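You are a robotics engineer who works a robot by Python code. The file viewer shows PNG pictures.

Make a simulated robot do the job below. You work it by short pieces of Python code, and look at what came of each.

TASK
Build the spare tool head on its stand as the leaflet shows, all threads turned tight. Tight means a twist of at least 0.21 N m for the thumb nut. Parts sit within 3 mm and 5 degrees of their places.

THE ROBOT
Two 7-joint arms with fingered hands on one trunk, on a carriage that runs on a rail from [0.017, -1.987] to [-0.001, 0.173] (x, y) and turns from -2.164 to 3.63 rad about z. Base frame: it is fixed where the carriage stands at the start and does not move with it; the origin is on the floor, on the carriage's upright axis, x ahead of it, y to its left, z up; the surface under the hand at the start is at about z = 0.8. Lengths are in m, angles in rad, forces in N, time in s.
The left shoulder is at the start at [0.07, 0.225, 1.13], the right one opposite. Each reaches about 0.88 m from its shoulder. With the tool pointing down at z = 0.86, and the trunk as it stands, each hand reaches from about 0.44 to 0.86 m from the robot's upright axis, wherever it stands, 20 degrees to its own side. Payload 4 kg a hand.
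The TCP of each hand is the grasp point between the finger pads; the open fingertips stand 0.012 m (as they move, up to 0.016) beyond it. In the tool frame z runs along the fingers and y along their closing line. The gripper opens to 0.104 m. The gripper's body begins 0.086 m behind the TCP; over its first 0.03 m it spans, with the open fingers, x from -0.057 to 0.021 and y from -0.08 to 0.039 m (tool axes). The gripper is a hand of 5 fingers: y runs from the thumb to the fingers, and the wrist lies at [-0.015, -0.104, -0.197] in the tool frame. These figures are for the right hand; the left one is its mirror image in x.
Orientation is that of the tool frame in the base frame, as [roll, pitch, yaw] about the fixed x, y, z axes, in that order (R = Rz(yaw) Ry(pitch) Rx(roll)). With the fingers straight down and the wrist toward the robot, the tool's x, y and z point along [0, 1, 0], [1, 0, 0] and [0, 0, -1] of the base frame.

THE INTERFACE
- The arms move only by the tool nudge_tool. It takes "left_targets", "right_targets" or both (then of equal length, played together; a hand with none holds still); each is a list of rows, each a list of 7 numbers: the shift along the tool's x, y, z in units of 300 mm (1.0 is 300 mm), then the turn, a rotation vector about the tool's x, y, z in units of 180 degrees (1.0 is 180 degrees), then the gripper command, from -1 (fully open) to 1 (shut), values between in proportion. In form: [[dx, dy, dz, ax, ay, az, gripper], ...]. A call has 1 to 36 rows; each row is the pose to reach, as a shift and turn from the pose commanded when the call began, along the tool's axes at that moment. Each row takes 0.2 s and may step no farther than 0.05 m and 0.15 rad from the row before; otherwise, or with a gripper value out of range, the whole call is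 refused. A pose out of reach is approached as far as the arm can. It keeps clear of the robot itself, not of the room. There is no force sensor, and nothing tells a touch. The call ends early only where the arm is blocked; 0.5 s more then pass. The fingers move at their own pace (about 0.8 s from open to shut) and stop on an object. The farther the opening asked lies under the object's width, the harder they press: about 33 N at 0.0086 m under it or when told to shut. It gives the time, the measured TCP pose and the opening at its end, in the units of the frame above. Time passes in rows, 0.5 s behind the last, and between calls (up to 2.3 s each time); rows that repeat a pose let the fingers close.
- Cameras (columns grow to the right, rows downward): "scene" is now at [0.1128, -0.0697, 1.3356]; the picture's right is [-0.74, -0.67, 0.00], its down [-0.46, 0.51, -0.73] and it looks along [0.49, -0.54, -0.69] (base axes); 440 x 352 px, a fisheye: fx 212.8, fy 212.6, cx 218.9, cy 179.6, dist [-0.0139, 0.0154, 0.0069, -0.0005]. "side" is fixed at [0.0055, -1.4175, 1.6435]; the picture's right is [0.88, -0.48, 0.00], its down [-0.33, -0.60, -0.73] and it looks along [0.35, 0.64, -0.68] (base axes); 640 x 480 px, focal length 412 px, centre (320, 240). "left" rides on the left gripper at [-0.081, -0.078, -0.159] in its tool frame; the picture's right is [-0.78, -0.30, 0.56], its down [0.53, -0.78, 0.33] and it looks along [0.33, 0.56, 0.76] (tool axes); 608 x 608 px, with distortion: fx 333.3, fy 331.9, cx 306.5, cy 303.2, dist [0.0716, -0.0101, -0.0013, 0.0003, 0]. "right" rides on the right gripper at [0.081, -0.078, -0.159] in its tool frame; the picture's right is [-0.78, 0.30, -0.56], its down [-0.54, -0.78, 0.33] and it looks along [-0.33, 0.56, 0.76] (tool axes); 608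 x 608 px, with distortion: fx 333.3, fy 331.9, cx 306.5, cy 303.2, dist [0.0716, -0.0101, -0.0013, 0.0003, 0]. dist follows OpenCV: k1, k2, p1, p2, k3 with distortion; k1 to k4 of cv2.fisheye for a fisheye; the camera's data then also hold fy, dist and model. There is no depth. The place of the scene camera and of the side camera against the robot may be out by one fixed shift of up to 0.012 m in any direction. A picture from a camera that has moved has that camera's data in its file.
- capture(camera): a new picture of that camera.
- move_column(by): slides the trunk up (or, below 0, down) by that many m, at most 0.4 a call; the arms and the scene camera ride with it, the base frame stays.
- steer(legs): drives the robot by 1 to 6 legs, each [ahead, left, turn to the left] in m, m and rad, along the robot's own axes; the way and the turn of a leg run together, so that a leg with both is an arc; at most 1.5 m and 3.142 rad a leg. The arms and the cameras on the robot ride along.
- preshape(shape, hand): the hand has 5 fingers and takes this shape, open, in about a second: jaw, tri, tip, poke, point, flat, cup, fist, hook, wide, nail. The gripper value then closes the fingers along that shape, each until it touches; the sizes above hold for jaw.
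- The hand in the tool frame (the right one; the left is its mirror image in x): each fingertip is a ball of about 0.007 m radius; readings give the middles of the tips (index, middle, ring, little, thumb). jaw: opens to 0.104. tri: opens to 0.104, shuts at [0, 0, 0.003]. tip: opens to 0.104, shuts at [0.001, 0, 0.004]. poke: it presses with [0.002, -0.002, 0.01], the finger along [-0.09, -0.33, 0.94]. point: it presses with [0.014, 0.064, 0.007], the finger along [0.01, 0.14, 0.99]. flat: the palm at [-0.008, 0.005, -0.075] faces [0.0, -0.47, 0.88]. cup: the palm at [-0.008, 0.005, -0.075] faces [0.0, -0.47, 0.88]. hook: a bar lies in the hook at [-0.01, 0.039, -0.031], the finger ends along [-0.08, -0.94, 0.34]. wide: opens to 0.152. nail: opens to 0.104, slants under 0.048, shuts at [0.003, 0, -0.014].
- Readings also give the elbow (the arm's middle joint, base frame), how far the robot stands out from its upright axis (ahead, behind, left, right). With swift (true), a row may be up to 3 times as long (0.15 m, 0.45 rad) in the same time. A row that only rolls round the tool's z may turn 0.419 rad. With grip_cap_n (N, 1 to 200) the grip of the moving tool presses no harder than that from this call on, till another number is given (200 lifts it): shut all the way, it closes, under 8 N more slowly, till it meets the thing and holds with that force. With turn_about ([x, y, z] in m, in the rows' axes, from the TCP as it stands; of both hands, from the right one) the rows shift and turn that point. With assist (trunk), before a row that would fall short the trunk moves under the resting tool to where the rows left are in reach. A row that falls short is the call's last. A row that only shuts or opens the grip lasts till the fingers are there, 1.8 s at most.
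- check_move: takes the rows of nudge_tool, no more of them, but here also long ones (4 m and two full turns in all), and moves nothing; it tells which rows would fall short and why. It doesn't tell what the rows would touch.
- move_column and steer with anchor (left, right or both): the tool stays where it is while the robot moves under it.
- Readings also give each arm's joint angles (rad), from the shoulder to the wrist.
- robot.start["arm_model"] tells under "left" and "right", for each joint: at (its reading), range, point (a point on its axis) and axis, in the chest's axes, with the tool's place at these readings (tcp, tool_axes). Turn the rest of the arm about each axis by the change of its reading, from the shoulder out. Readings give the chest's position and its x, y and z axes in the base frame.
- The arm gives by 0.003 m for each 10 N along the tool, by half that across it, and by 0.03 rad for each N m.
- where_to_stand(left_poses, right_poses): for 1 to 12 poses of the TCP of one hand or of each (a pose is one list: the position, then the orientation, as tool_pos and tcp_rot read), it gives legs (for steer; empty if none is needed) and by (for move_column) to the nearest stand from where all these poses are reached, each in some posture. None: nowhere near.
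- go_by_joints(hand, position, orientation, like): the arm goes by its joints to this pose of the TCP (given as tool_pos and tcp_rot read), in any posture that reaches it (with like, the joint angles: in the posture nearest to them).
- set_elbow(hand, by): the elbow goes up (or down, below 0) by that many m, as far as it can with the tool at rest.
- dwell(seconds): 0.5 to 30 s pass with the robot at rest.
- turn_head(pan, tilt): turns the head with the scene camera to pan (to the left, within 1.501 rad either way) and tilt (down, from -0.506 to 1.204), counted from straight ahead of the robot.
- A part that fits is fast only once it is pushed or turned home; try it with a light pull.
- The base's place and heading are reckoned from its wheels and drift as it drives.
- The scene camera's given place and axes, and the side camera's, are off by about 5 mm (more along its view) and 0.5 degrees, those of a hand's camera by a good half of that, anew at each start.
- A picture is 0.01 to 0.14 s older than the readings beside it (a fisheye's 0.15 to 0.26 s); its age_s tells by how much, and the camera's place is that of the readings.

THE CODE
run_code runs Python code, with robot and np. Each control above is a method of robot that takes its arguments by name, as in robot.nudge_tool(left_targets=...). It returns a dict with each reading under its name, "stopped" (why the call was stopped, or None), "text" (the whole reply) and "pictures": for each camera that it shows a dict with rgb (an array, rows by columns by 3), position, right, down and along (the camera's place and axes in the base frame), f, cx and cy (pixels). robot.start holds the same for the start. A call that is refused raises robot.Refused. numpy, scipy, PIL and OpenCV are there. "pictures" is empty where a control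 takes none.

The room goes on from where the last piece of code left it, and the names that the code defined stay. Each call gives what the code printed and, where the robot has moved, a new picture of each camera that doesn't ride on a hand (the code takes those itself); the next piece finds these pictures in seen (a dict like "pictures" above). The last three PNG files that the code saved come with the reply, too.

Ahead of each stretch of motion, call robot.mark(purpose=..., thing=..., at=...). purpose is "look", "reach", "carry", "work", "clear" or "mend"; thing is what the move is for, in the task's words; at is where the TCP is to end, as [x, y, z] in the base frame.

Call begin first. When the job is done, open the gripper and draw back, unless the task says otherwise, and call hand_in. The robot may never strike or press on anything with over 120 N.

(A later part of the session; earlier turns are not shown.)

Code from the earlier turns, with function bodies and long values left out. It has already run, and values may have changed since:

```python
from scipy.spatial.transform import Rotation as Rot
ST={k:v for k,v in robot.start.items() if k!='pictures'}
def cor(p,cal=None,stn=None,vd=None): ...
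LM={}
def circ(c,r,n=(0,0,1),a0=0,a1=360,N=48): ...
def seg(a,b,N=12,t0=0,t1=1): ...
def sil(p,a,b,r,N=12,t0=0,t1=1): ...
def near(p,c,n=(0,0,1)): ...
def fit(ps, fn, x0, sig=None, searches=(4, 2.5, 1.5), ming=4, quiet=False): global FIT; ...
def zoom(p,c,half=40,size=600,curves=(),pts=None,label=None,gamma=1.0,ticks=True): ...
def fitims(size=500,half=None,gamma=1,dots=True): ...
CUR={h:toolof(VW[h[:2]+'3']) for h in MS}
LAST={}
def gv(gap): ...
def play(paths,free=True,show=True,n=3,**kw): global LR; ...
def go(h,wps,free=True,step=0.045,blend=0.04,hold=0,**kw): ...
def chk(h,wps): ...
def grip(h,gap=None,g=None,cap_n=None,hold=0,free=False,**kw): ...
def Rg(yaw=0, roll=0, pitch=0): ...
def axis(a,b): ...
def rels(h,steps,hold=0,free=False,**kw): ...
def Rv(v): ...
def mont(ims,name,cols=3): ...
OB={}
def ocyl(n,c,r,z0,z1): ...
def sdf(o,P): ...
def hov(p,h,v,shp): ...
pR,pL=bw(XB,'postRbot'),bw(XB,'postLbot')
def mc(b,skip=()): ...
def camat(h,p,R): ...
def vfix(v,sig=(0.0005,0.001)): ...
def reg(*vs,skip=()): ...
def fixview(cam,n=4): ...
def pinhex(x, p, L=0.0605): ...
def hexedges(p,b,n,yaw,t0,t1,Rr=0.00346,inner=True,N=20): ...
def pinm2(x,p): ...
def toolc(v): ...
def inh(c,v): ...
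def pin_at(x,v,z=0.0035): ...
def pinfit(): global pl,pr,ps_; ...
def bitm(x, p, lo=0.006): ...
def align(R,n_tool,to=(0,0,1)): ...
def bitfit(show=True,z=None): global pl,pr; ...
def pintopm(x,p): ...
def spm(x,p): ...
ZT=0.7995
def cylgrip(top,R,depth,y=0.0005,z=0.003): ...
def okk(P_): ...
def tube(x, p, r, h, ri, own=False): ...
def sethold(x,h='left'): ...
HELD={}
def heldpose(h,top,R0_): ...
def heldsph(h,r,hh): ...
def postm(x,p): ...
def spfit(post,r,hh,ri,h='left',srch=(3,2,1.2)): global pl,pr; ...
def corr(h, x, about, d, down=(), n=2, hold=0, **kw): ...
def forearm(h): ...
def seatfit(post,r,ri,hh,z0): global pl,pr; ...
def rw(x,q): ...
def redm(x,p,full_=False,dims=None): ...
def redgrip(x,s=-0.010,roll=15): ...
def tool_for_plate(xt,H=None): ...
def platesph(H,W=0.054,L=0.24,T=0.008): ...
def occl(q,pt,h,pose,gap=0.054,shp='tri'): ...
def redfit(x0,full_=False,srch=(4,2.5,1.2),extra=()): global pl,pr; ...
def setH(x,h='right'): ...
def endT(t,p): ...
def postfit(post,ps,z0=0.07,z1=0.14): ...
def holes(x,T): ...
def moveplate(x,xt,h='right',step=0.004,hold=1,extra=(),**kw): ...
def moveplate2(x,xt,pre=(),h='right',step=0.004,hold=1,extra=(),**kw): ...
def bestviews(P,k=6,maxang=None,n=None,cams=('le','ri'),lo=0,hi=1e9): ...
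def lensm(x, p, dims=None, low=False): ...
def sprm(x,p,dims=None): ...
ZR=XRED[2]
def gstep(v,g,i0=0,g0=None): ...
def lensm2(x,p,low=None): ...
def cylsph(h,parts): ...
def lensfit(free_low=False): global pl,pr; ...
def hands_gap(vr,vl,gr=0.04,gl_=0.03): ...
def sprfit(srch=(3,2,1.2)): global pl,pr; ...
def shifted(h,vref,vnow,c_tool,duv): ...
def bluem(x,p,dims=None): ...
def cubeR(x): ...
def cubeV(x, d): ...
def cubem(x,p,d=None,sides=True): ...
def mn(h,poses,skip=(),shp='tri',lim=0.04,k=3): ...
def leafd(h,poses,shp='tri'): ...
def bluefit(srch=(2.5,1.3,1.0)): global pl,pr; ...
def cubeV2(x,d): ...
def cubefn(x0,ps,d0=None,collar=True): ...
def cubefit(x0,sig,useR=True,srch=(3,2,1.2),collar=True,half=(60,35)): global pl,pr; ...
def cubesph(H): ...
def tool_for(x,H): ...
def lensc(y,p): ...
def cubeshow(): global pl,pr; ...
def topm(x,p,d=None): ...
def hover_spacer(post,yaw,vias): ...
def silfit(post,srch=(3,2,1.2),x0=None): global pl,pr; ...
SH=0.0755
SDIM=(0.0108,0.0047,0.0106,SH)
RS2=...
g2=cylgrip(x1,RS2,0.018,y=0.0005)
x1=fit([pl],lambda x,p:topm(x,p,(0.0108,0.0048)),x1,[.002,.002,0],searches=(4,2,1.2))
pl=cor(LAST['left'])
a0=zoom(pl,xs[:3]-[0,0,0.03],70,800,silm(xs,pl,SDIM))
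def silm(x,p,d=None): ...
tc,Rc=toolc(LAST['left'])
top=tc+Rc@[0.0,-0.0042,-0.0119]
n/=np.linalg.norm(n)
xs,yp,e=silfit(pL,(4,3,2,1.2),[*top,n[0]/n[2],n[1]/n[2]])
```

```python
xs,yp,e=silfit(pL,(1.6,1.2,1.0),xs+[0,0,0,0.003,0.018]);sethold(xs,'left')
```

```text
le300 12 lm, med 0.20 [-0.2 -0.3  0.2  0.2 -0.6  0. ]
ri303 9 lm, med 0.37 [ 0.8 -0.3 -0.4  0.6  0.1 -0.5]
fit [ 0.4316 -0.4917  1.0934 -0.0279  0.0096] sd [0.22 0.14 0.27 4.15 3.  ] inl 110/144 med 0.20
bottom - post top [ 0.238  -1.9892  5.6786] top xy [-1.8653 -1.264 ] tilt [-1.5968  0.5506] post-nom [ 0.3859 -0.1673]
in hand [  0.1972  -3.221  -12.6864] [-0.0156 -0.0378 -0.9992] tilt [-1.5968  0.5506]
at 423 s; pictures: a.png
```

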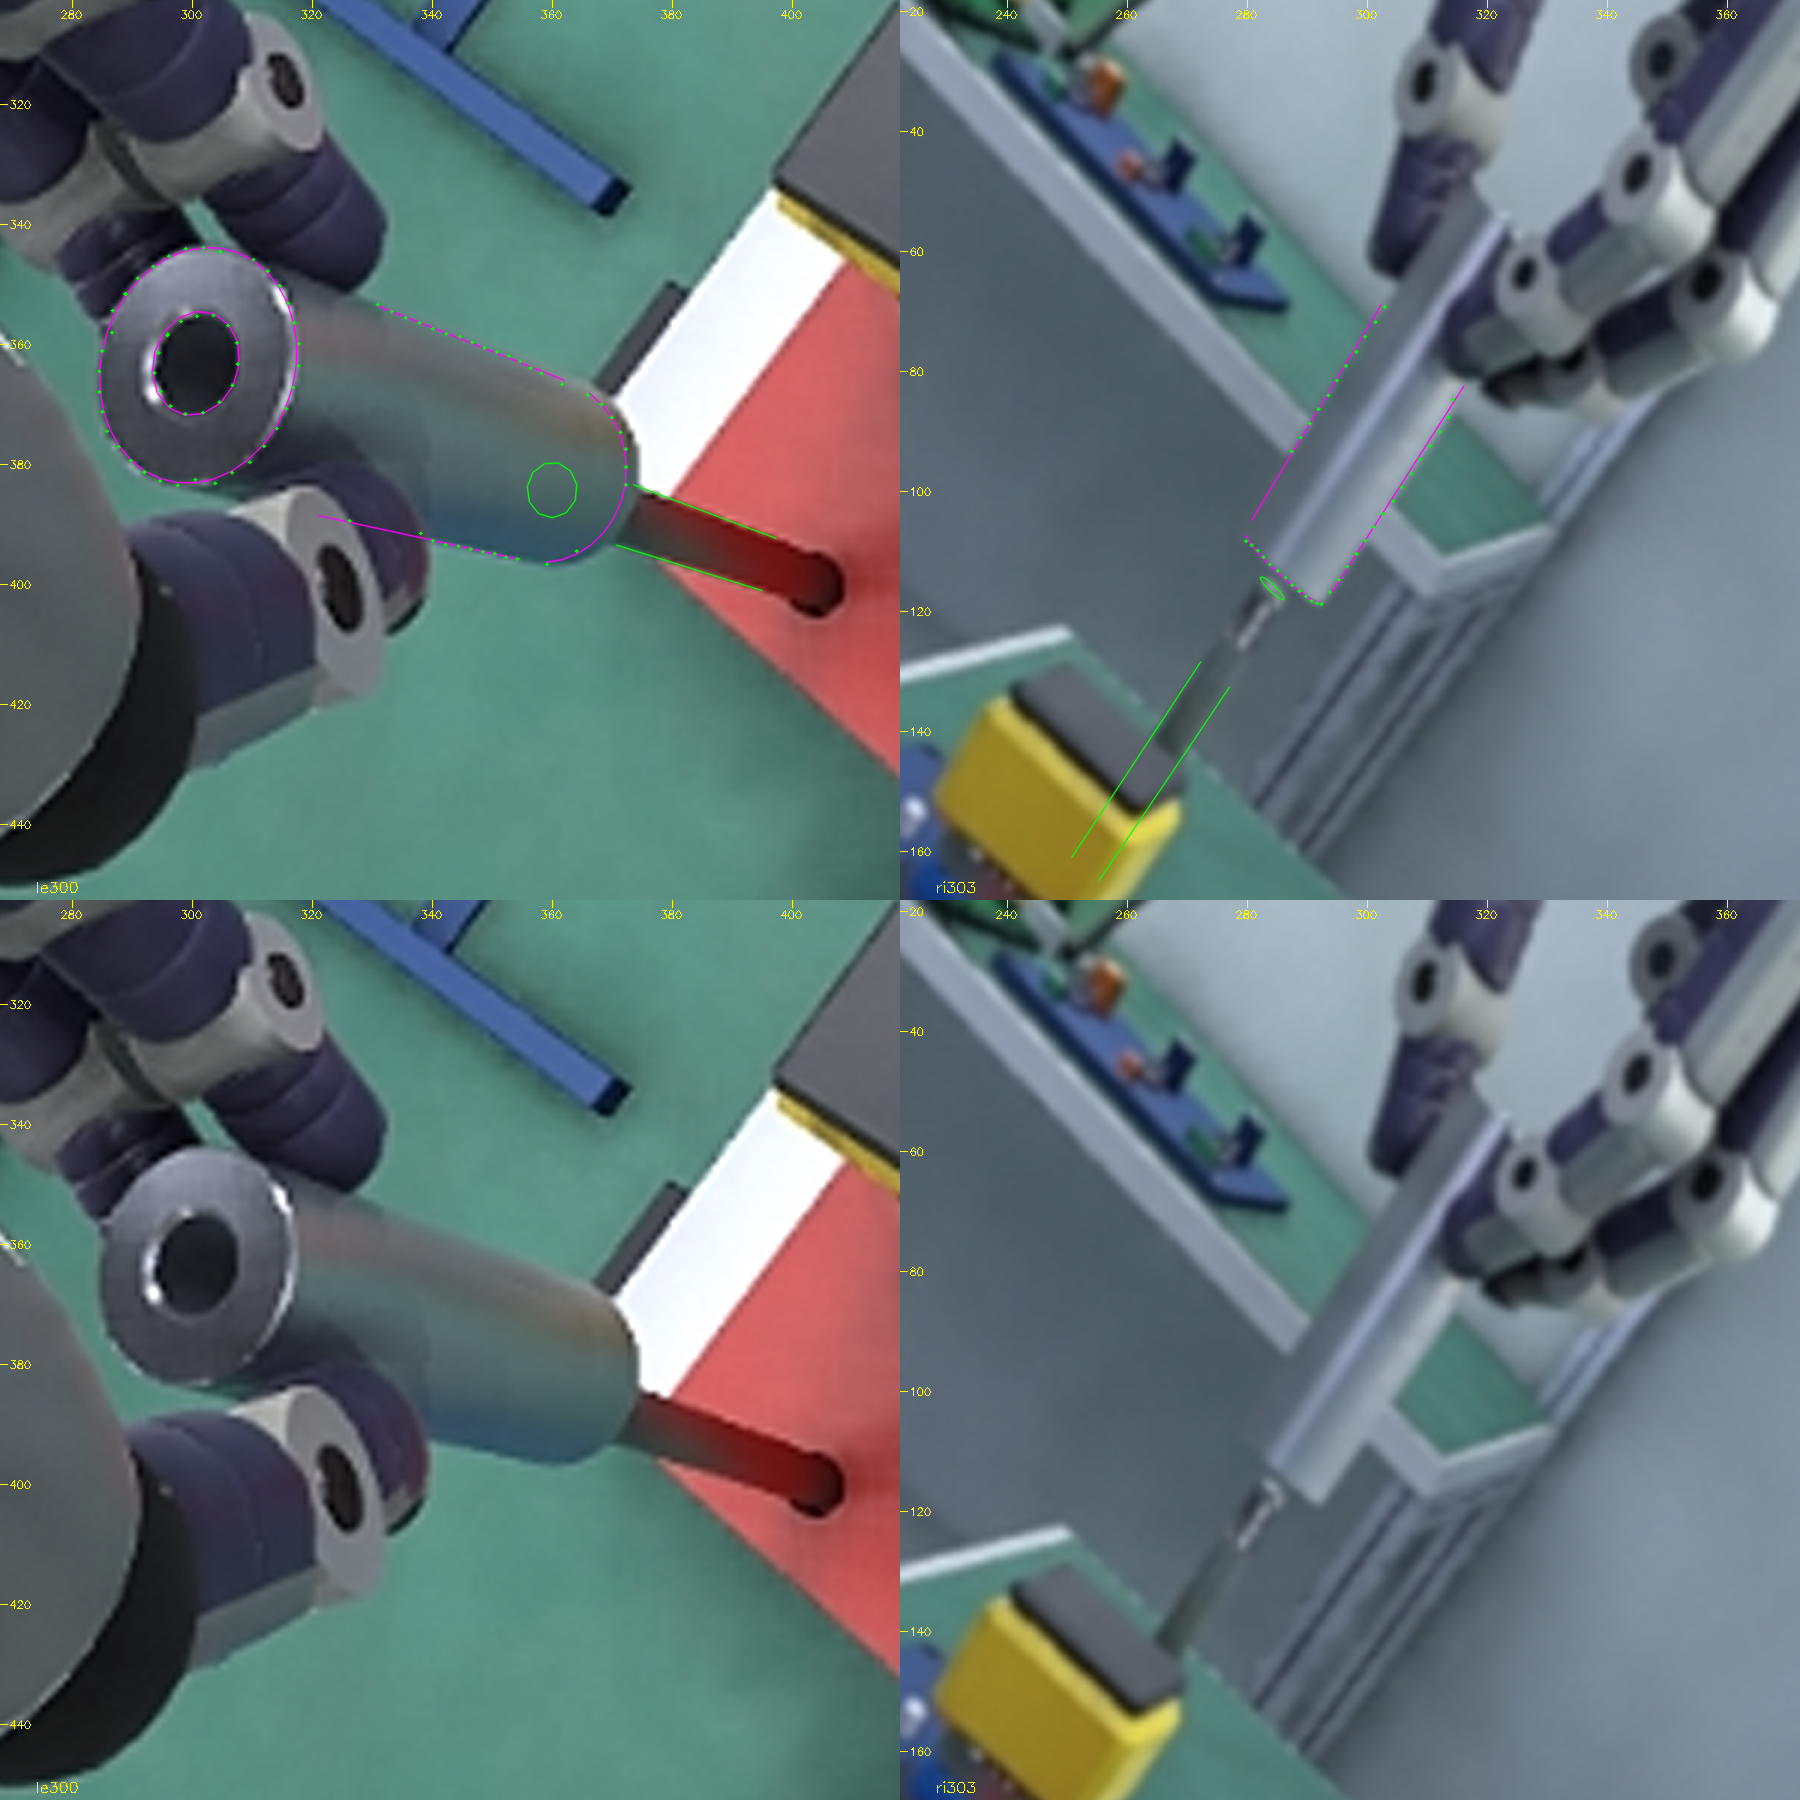

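```python
b=xs[:3]-axis(xs[3],xs[4])*SH
corr('left',xs+[0,0,0,0.005,0.002],b,[0.0003,0.0022,-0.001],down=[((0,0,-0.009),3),((0,0,-0.015),3)])
xs,yp,e=silfit(pL);sethold(xs,'left')
```

```text
left le304 t 425.0 p [ 0.4347 -0.4905  1.0565] rot [ -0.7    1.88 -24.87] meas-cmd [1.2 1.  2.1] [ 0.15 -0.34 -0.05] gap 0.014 chest z 1.3166
le304 12 lm, med 0.18 [ 0.1  0.2 -0.5 -0.9  0.   0.3]
ri305 9 lm, med 0.42 [ 0.6 -0.2 -0.3  0.8  0.1 -0.6]
fit [ 0.432  -0.488   1.069  -0.0086  0.0322] sd [0.23 0.16 0.31 3.31 3.16] inl 84/144 med 0.29
bottom - post top [ -0.5856   0.0935 -18.7123] top xy [-1.231   2.5208] tilt [-0.49    1.8431] post-nom [ 0.1714 -0.2173]
in hand [  1.0684  -3.3157 -12.2062] [ 0.0137 -0.0548 -0.9984] tilt [-0.49    1.8431]
at 425 s; pictures: scene, side, a.png
```

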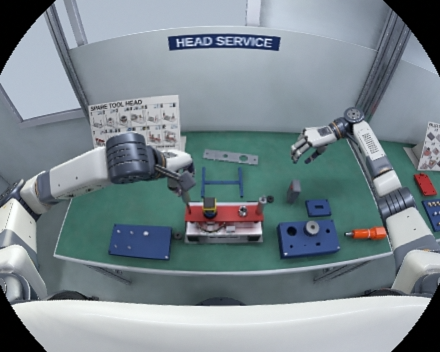

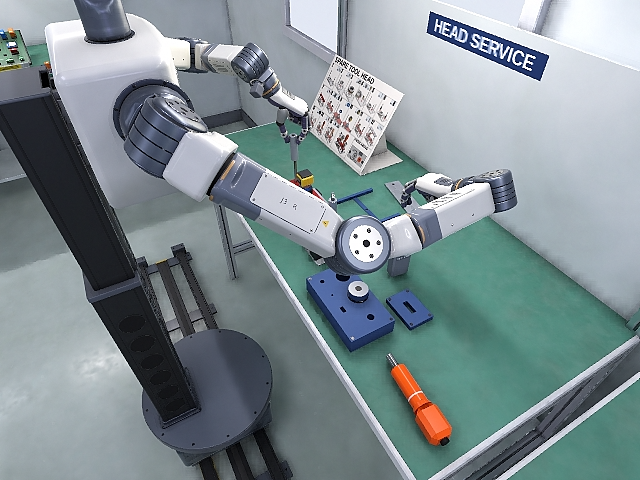

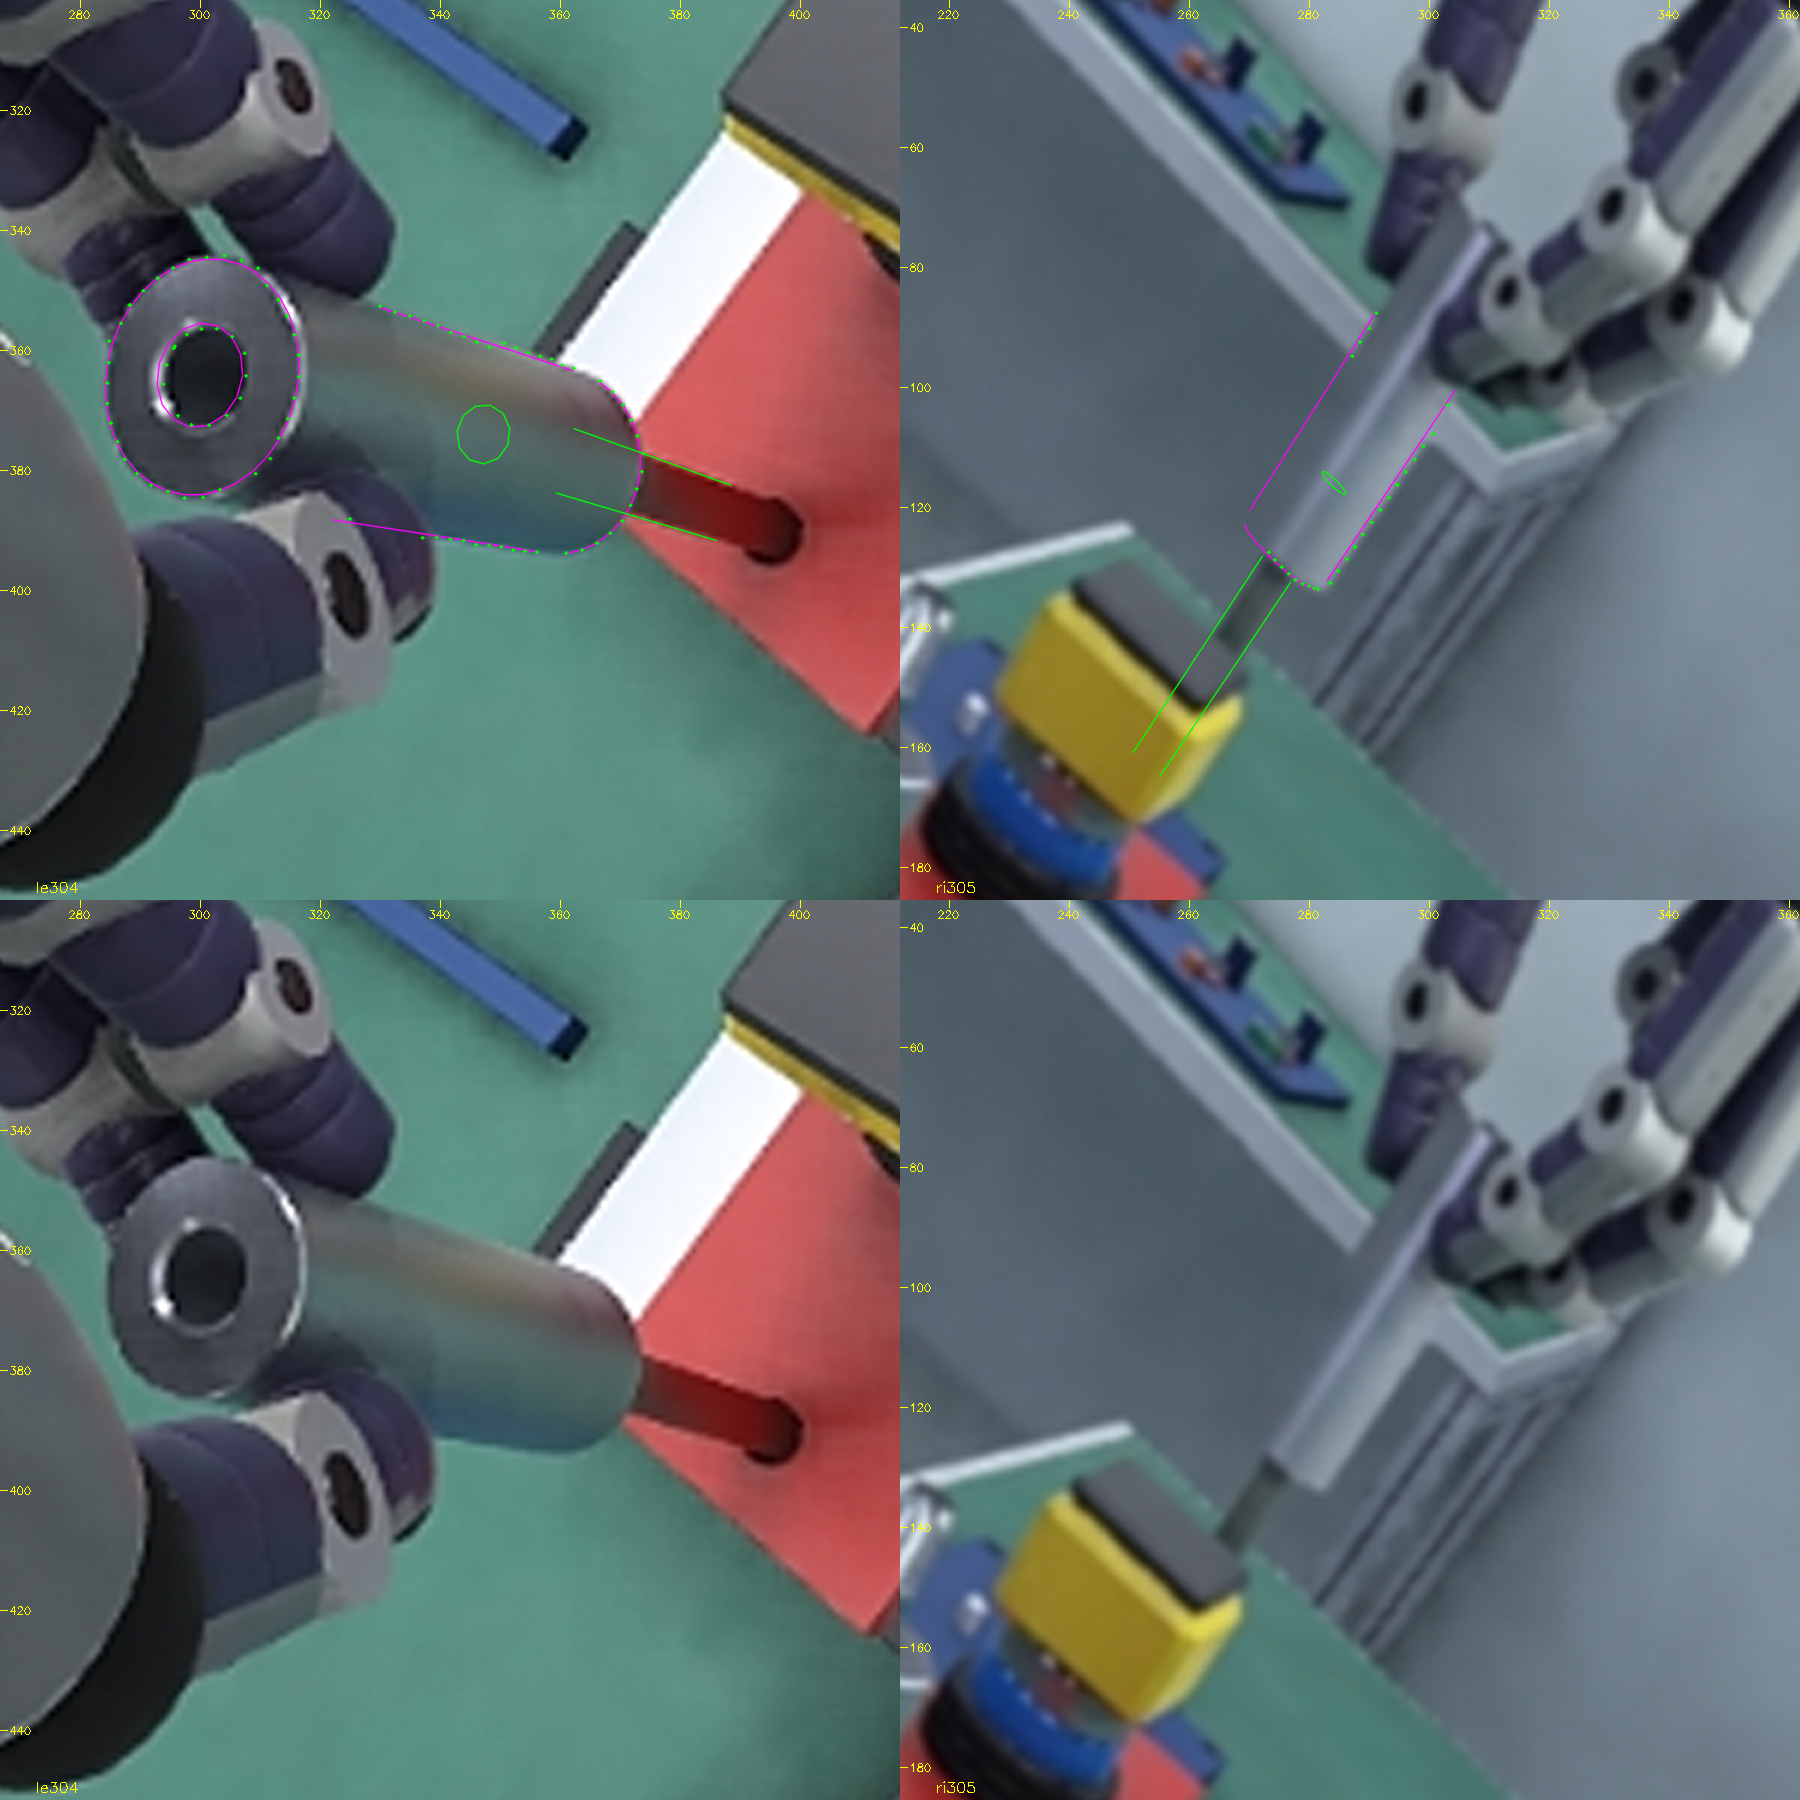

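```python
dz=xs[2]-(ZR+SH);p,R=CUR['left']
print(mn('left',[(p+[0.001,-0.002,-z],R,gv(g)) for z in (0.04,0.06,dz) for g in (0.016,0.036)],skip=('postL',)))
rels('left',[((0.0009,-0.0018,-0.003),1),((0,0,-(dz-0.011)),6),((0,0,-0.008),2)],hold=0)
xs,yp,e=silfit(pL);sethold(xs,'left');print('top above red',(xs[2]-ZR)*1000)
```

```text
[('cube', 13.9, 'index'), ('stub', 35.4, 'index'), ('blue', 37.8, 'index')]
left le306 t 427.2 p [ 0.4343 -0.4921  0.978 ] rot [ -0.7    1.97 -24.88] meas-cmd [-0.1  1.2  1.8] [ 0.19 -0.26 -0.07] gap 0.0136 chest z 1.3137
le306 10 lm, med 0.18 [-0.1 -0.3 -0.   1.1 -0.4 -0.2]
ri307 9 lm, med 0.34 [ 0.7 -0.3 -0.4  0.6  0.2 -0.6]
fit [ 0.4326 -0.4908  0.9908  0.0005 -0.0019] sd [0.3  0.18 0.41 3.94 3.36] inl 88/144 med 0.25
bottom - post top [ -0.3636  -0.26   -96.9873] top xy [-0.3237 -0.4042] tilt [ 0.0303 -0.1095] post-nom [-0.196  -0.0902]
in hand [  0.4704  -2.9384 -12.4954] [-0.0138 -0.032  -0.9994] tilt [ 0.0303 -0.1095]
top above red 75.53193448466334
at 427 s; pictures: scene, side, a.png
```

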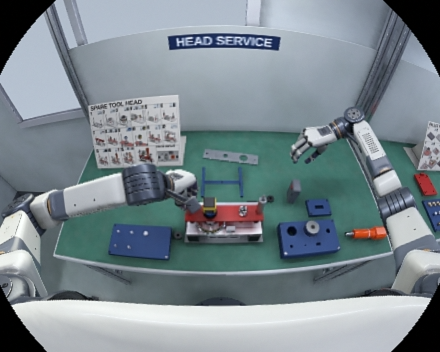

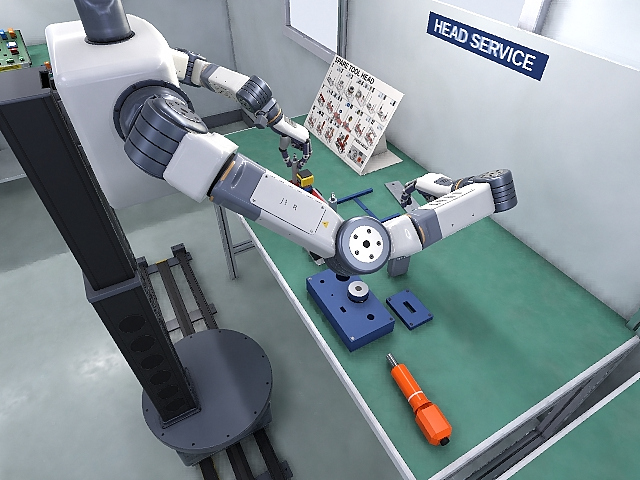

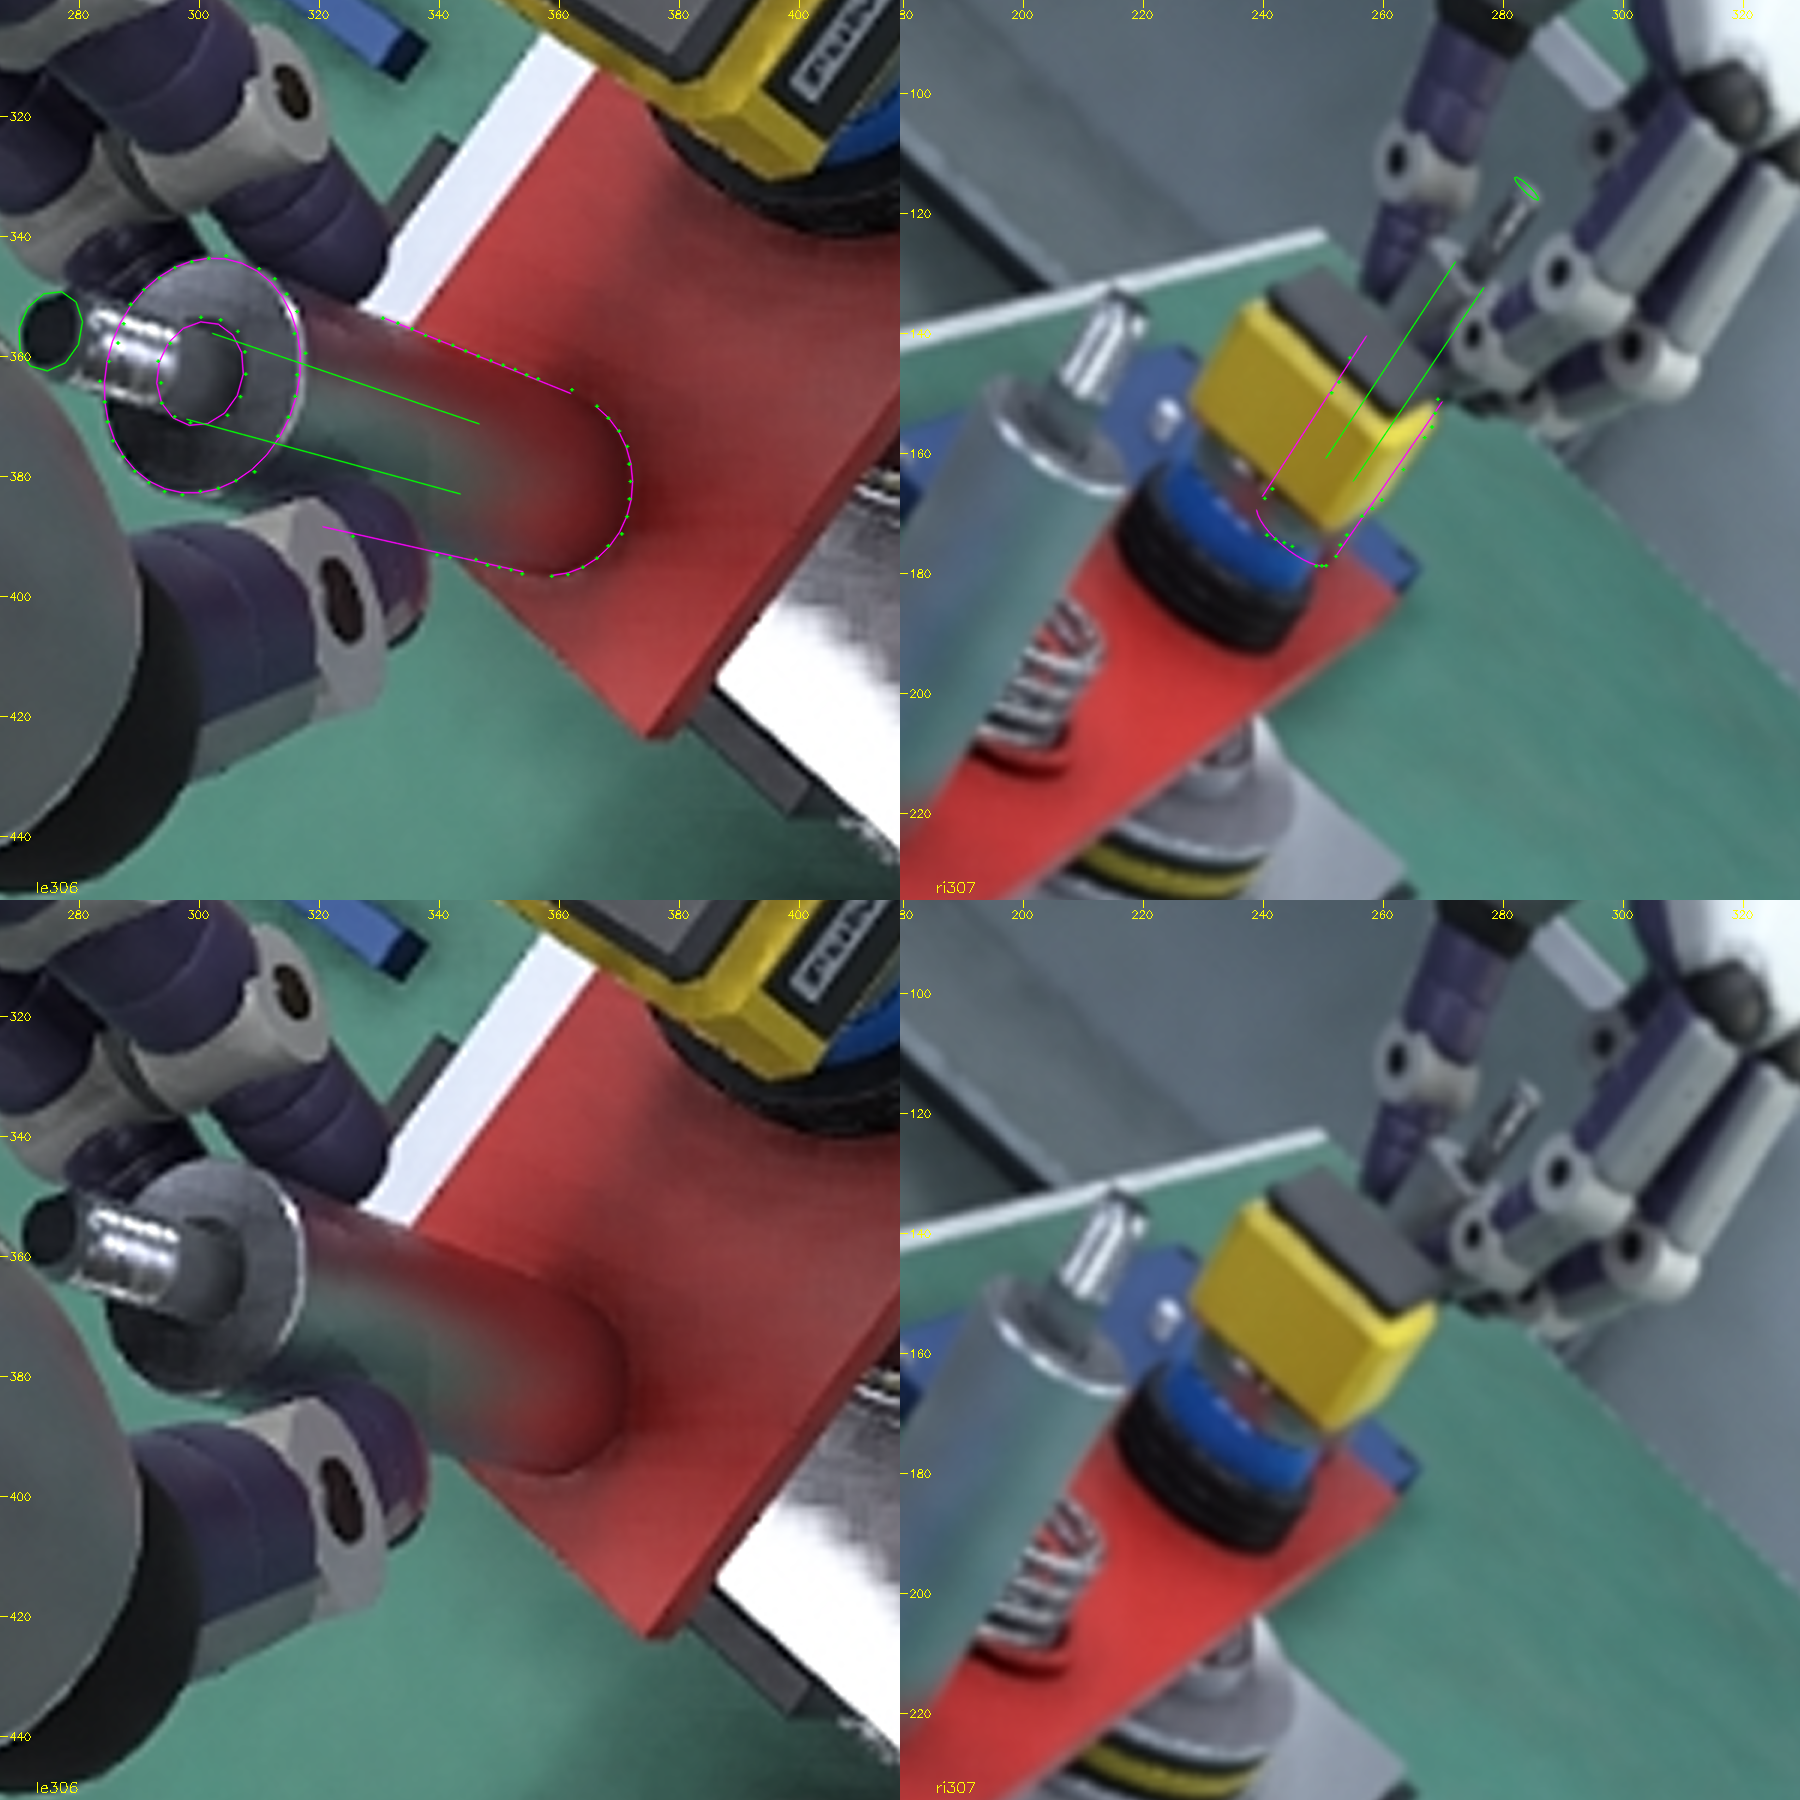

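```python
robot.mark(purpose="clear",thing="silver spacer",at=[0.44,-0.48,1.05])
grip('left',0.037);ocyl('silL',pL,0.0108,ZR,ZR+SH)
print({k:LM[k] for k in ['greyholeL','greymid','greybig','greyholeR']})
GP=(LM['greyholeL']+LM['greyholeR'])/2
vs=bestviews(GP,12,lo=0);print(vs)
mont([zoom(cor(v),GP,0.14*333/np.linalg.norm(GP-cor(v)['position']),480) for v in vs],'a.png',4)
```

```text
left le308 t 428.7 p [ 0.4343 -0.492   0.9782] rot [ -0.7    2.01 -24.86] meas-cmd [-0.2  1.2  2.1] [ 0.21 -0.22 -0.04] gap 0.0382 chest z 1.3136
 tips [[-0.009, 0.0264, 0.0031], [0.0081, 0.0252, 0.0042], [0.0252, -0.0061, -0.0563], [0.0368, -0.0086, -0.0622], [-0.0001, -0.0271, 0.003]]
{'greyholeL': array([ 0.7818, -0.5245,  0.8073]), 'greymid': array([ 0.769 , -0.6057,  0.8072]), 'greybig': array([ 0.7562, -0.685 ,  0.8071]), 'greyholeR': array([ 0.7481, -0.7344,  0.8072])}
['ri199', 'le22', 'le184', 'le172', 'le72', 'le23', 'le181', 'ri218', 'ri35', 'le77', 'ri50', 'le136']
at 429 s; pictures: scene, side, a.png
```

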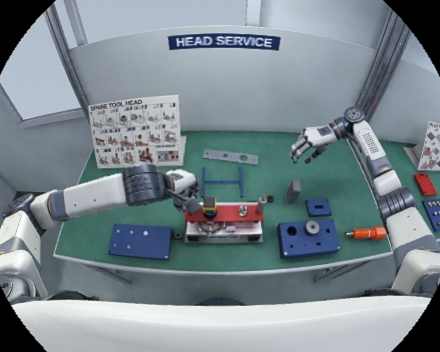

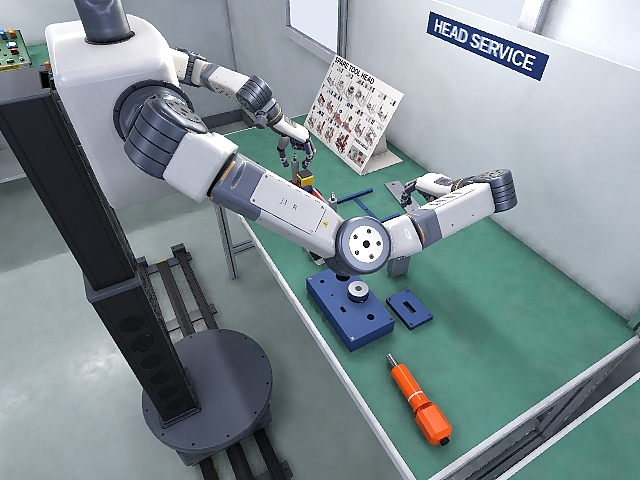

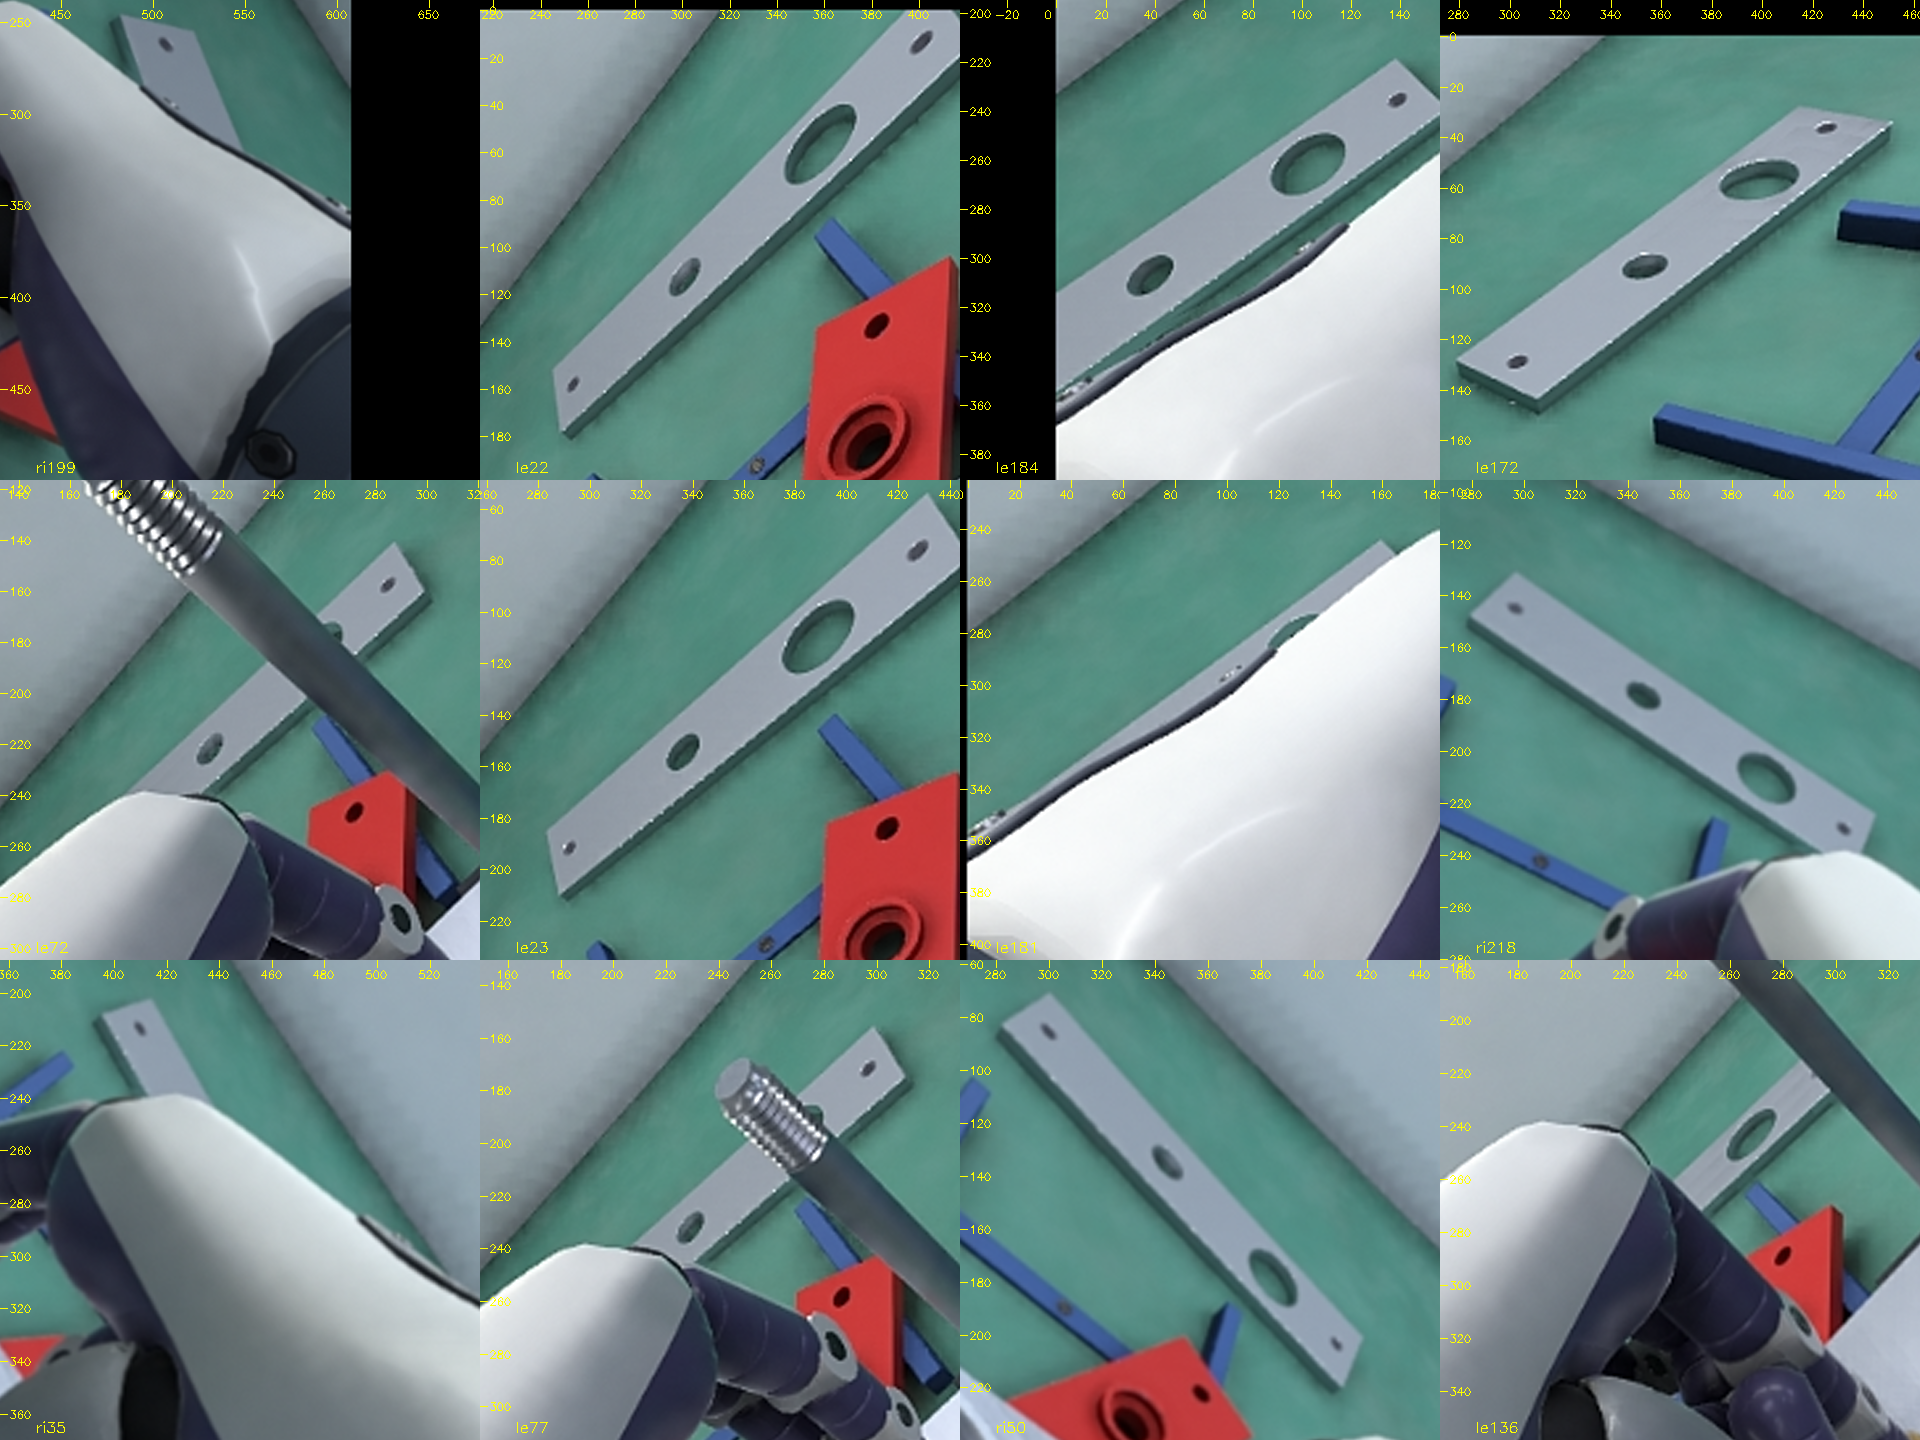

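```python
def greyfn(x0,ps,dims=None,bottom=True):
    V={p['name']:Rv(x0[3:6]).T@(p['position']-x0[:3]) for p in ps}
    def fn(x,p):
        W,L,T,ym,rm,yb,rb,rh=dims if dims is not None else x[6:14];n=Rv(x[3:6])[:,2];v=V[p['name']]
        o=[seg(rw(x,[s*W/2,-L/2,0]),rw(x,[s*W/2,L/2,0]),30,0.03,0.97) for s in(1,-1)]+[seg(rw(x,[-W/2,s*L/2,0]),rw(x,[W/2,s*L/2,0]),10,0.1,0.9) for s in(1,-1)]
        o+=[circ(rw(x,[0,s*0.1062,0]),rh,n,N=12) for s in(1,-1)]+[circ(rw(x,[0,ym,0]),rm,n,N=18),circ(rw(x,[0,yb,0]),rb,n,N=26)]
        if bottom:
            for s in(1,-1):
                if s*v[0]>W/2+0.06: o.append(seg(rw(x,[s*W/2,-L/2,-T]),rw(x,[s*W/2,L/2,-T]),30,0.03,0.97))
        return o
    return fn
ps=[cor(v) for v in ['le22','le172','le23','ri218','ri50','le184','ri216','ri214']]
d=LM['greyholeL']-LM['greyholeR'];x0=np.r_[GP,0,0,np.arctan2(-d[0],d[1]),0.044,0.24,0.0075,0.024,0.009,-0.056,0.0168,0.0046]
xg=fit(ps,greyfn(x0,ps),x0,[.002,.002,.002,0,0,.02,.003,.003,.002,.002,.002,.002,.002,.001],searches=(2.5,1.5,1.0),ming=4);print(np.degrees(xg[5]))
mont(fitims(640)[:6],'a.png',3)
```

```text
fit [ 0.7649 -0.6294  0.8074  0.      0.     -0.1608  0.0545  0.2406  0.0047  0.0239  0.01   -0.0562  0.0181  0.0042] sd [0.17 0.1  0.11 0.   0.   1.01 0.19 0.21 0.16 0.2  0.14 0.17 0.11 0.14] inl 1108/1424 med 0.18
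-9.214939945932016
at 429 s; pictures: a.png
```

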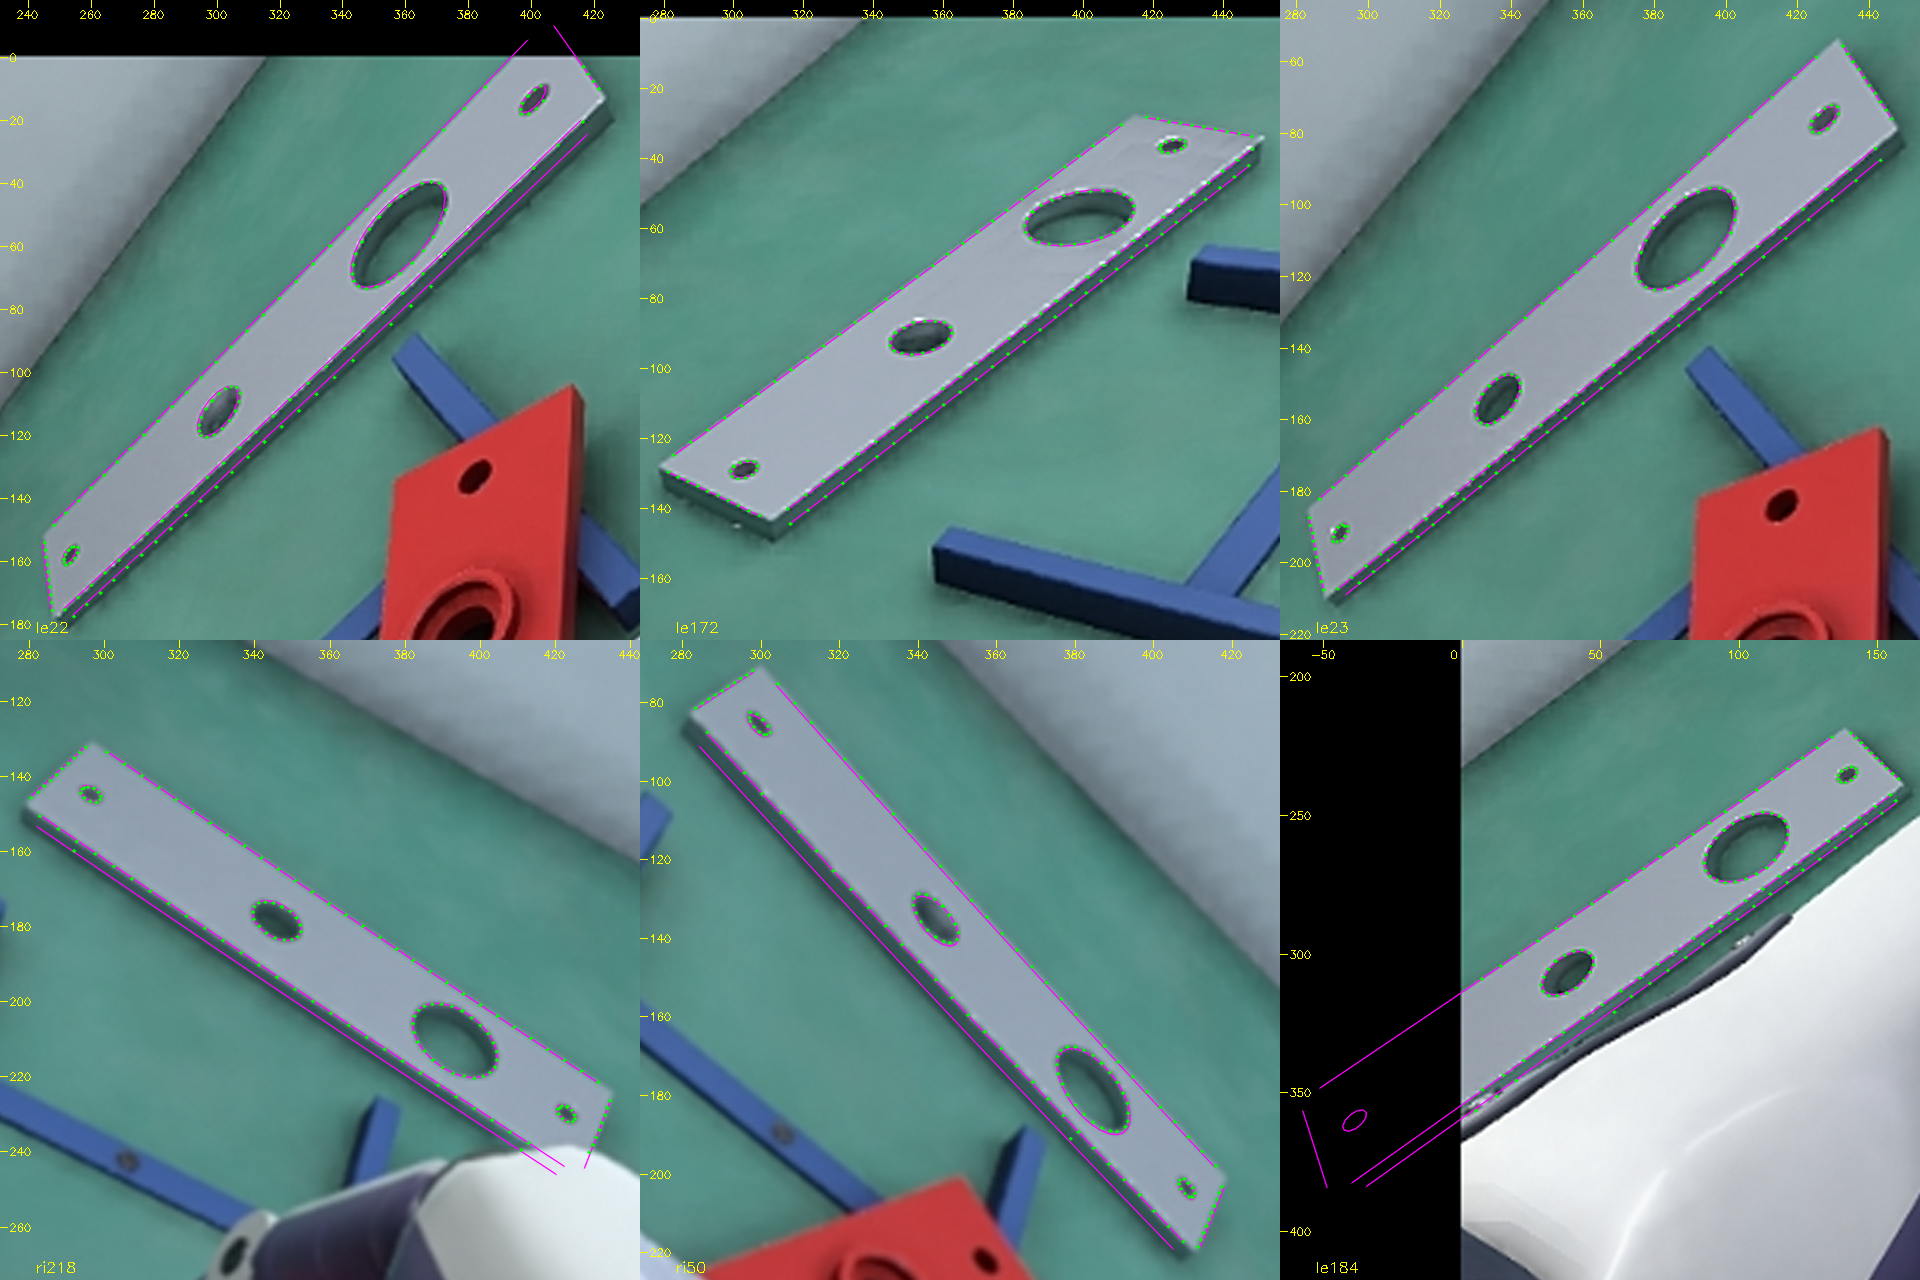

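```python
GD=np.array([0.0543,0.2406,0.0074,0.0239,0.010,-0.0562,0.0181,0.0044]);XG=xg[:6].copy()
RG_=Rg(-9.2,0,1.0);gg=rw(XG,[0,0.0043,0]);gg[2]=ZT+0.0105
eul=lambda R:[float(a) for a in Rot.from_matrix(R).as_euler('xyz')]
r=robot.where_to_stand(right_poses=[[*map(float,gg),*eul(RG_)],[*map(float,gg+[0,0,0.08]),*eul(RG_)]]);print(r['text'][:400])
r=chk('right',[([0.65,-0.7,1.0],Rg(40,0,5)),(gg+[0,0,0.08],RG_),(gg,RG_)]);print(r['text'][:700])
```

```text
legs: [[0.0, 0.0, 0.524]]
by: -0.2
right hand would fall short: row 3 (row 3: joint 4 at its end (1 is at the shoulder); short by 0.065 m and 0.0 rad; the last pose is in reach with the trunk moved by -0.1 m; with assist the robot looks for a place from which the rows are in reach)
right hand would fall short: row 3 (row 3: joint 4 at its end (1 is at the shoulder); short by 0.065 m and 0.0 rad; the last pose is in reach with the trunk moved by -0.1 m; with assist the robot looks for a place from which the rows are in reach)
right fingertips at the last pose, as now bent (base frame): [[0.795, -0.622, 0.806], [0.792, -0.638, 0.806], [0.754, -0.649, 0.864], [0.751, -0.66, 0.871], [0.737, -0.621, 0.806]]
at 429 s; pictures: scene, side
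```

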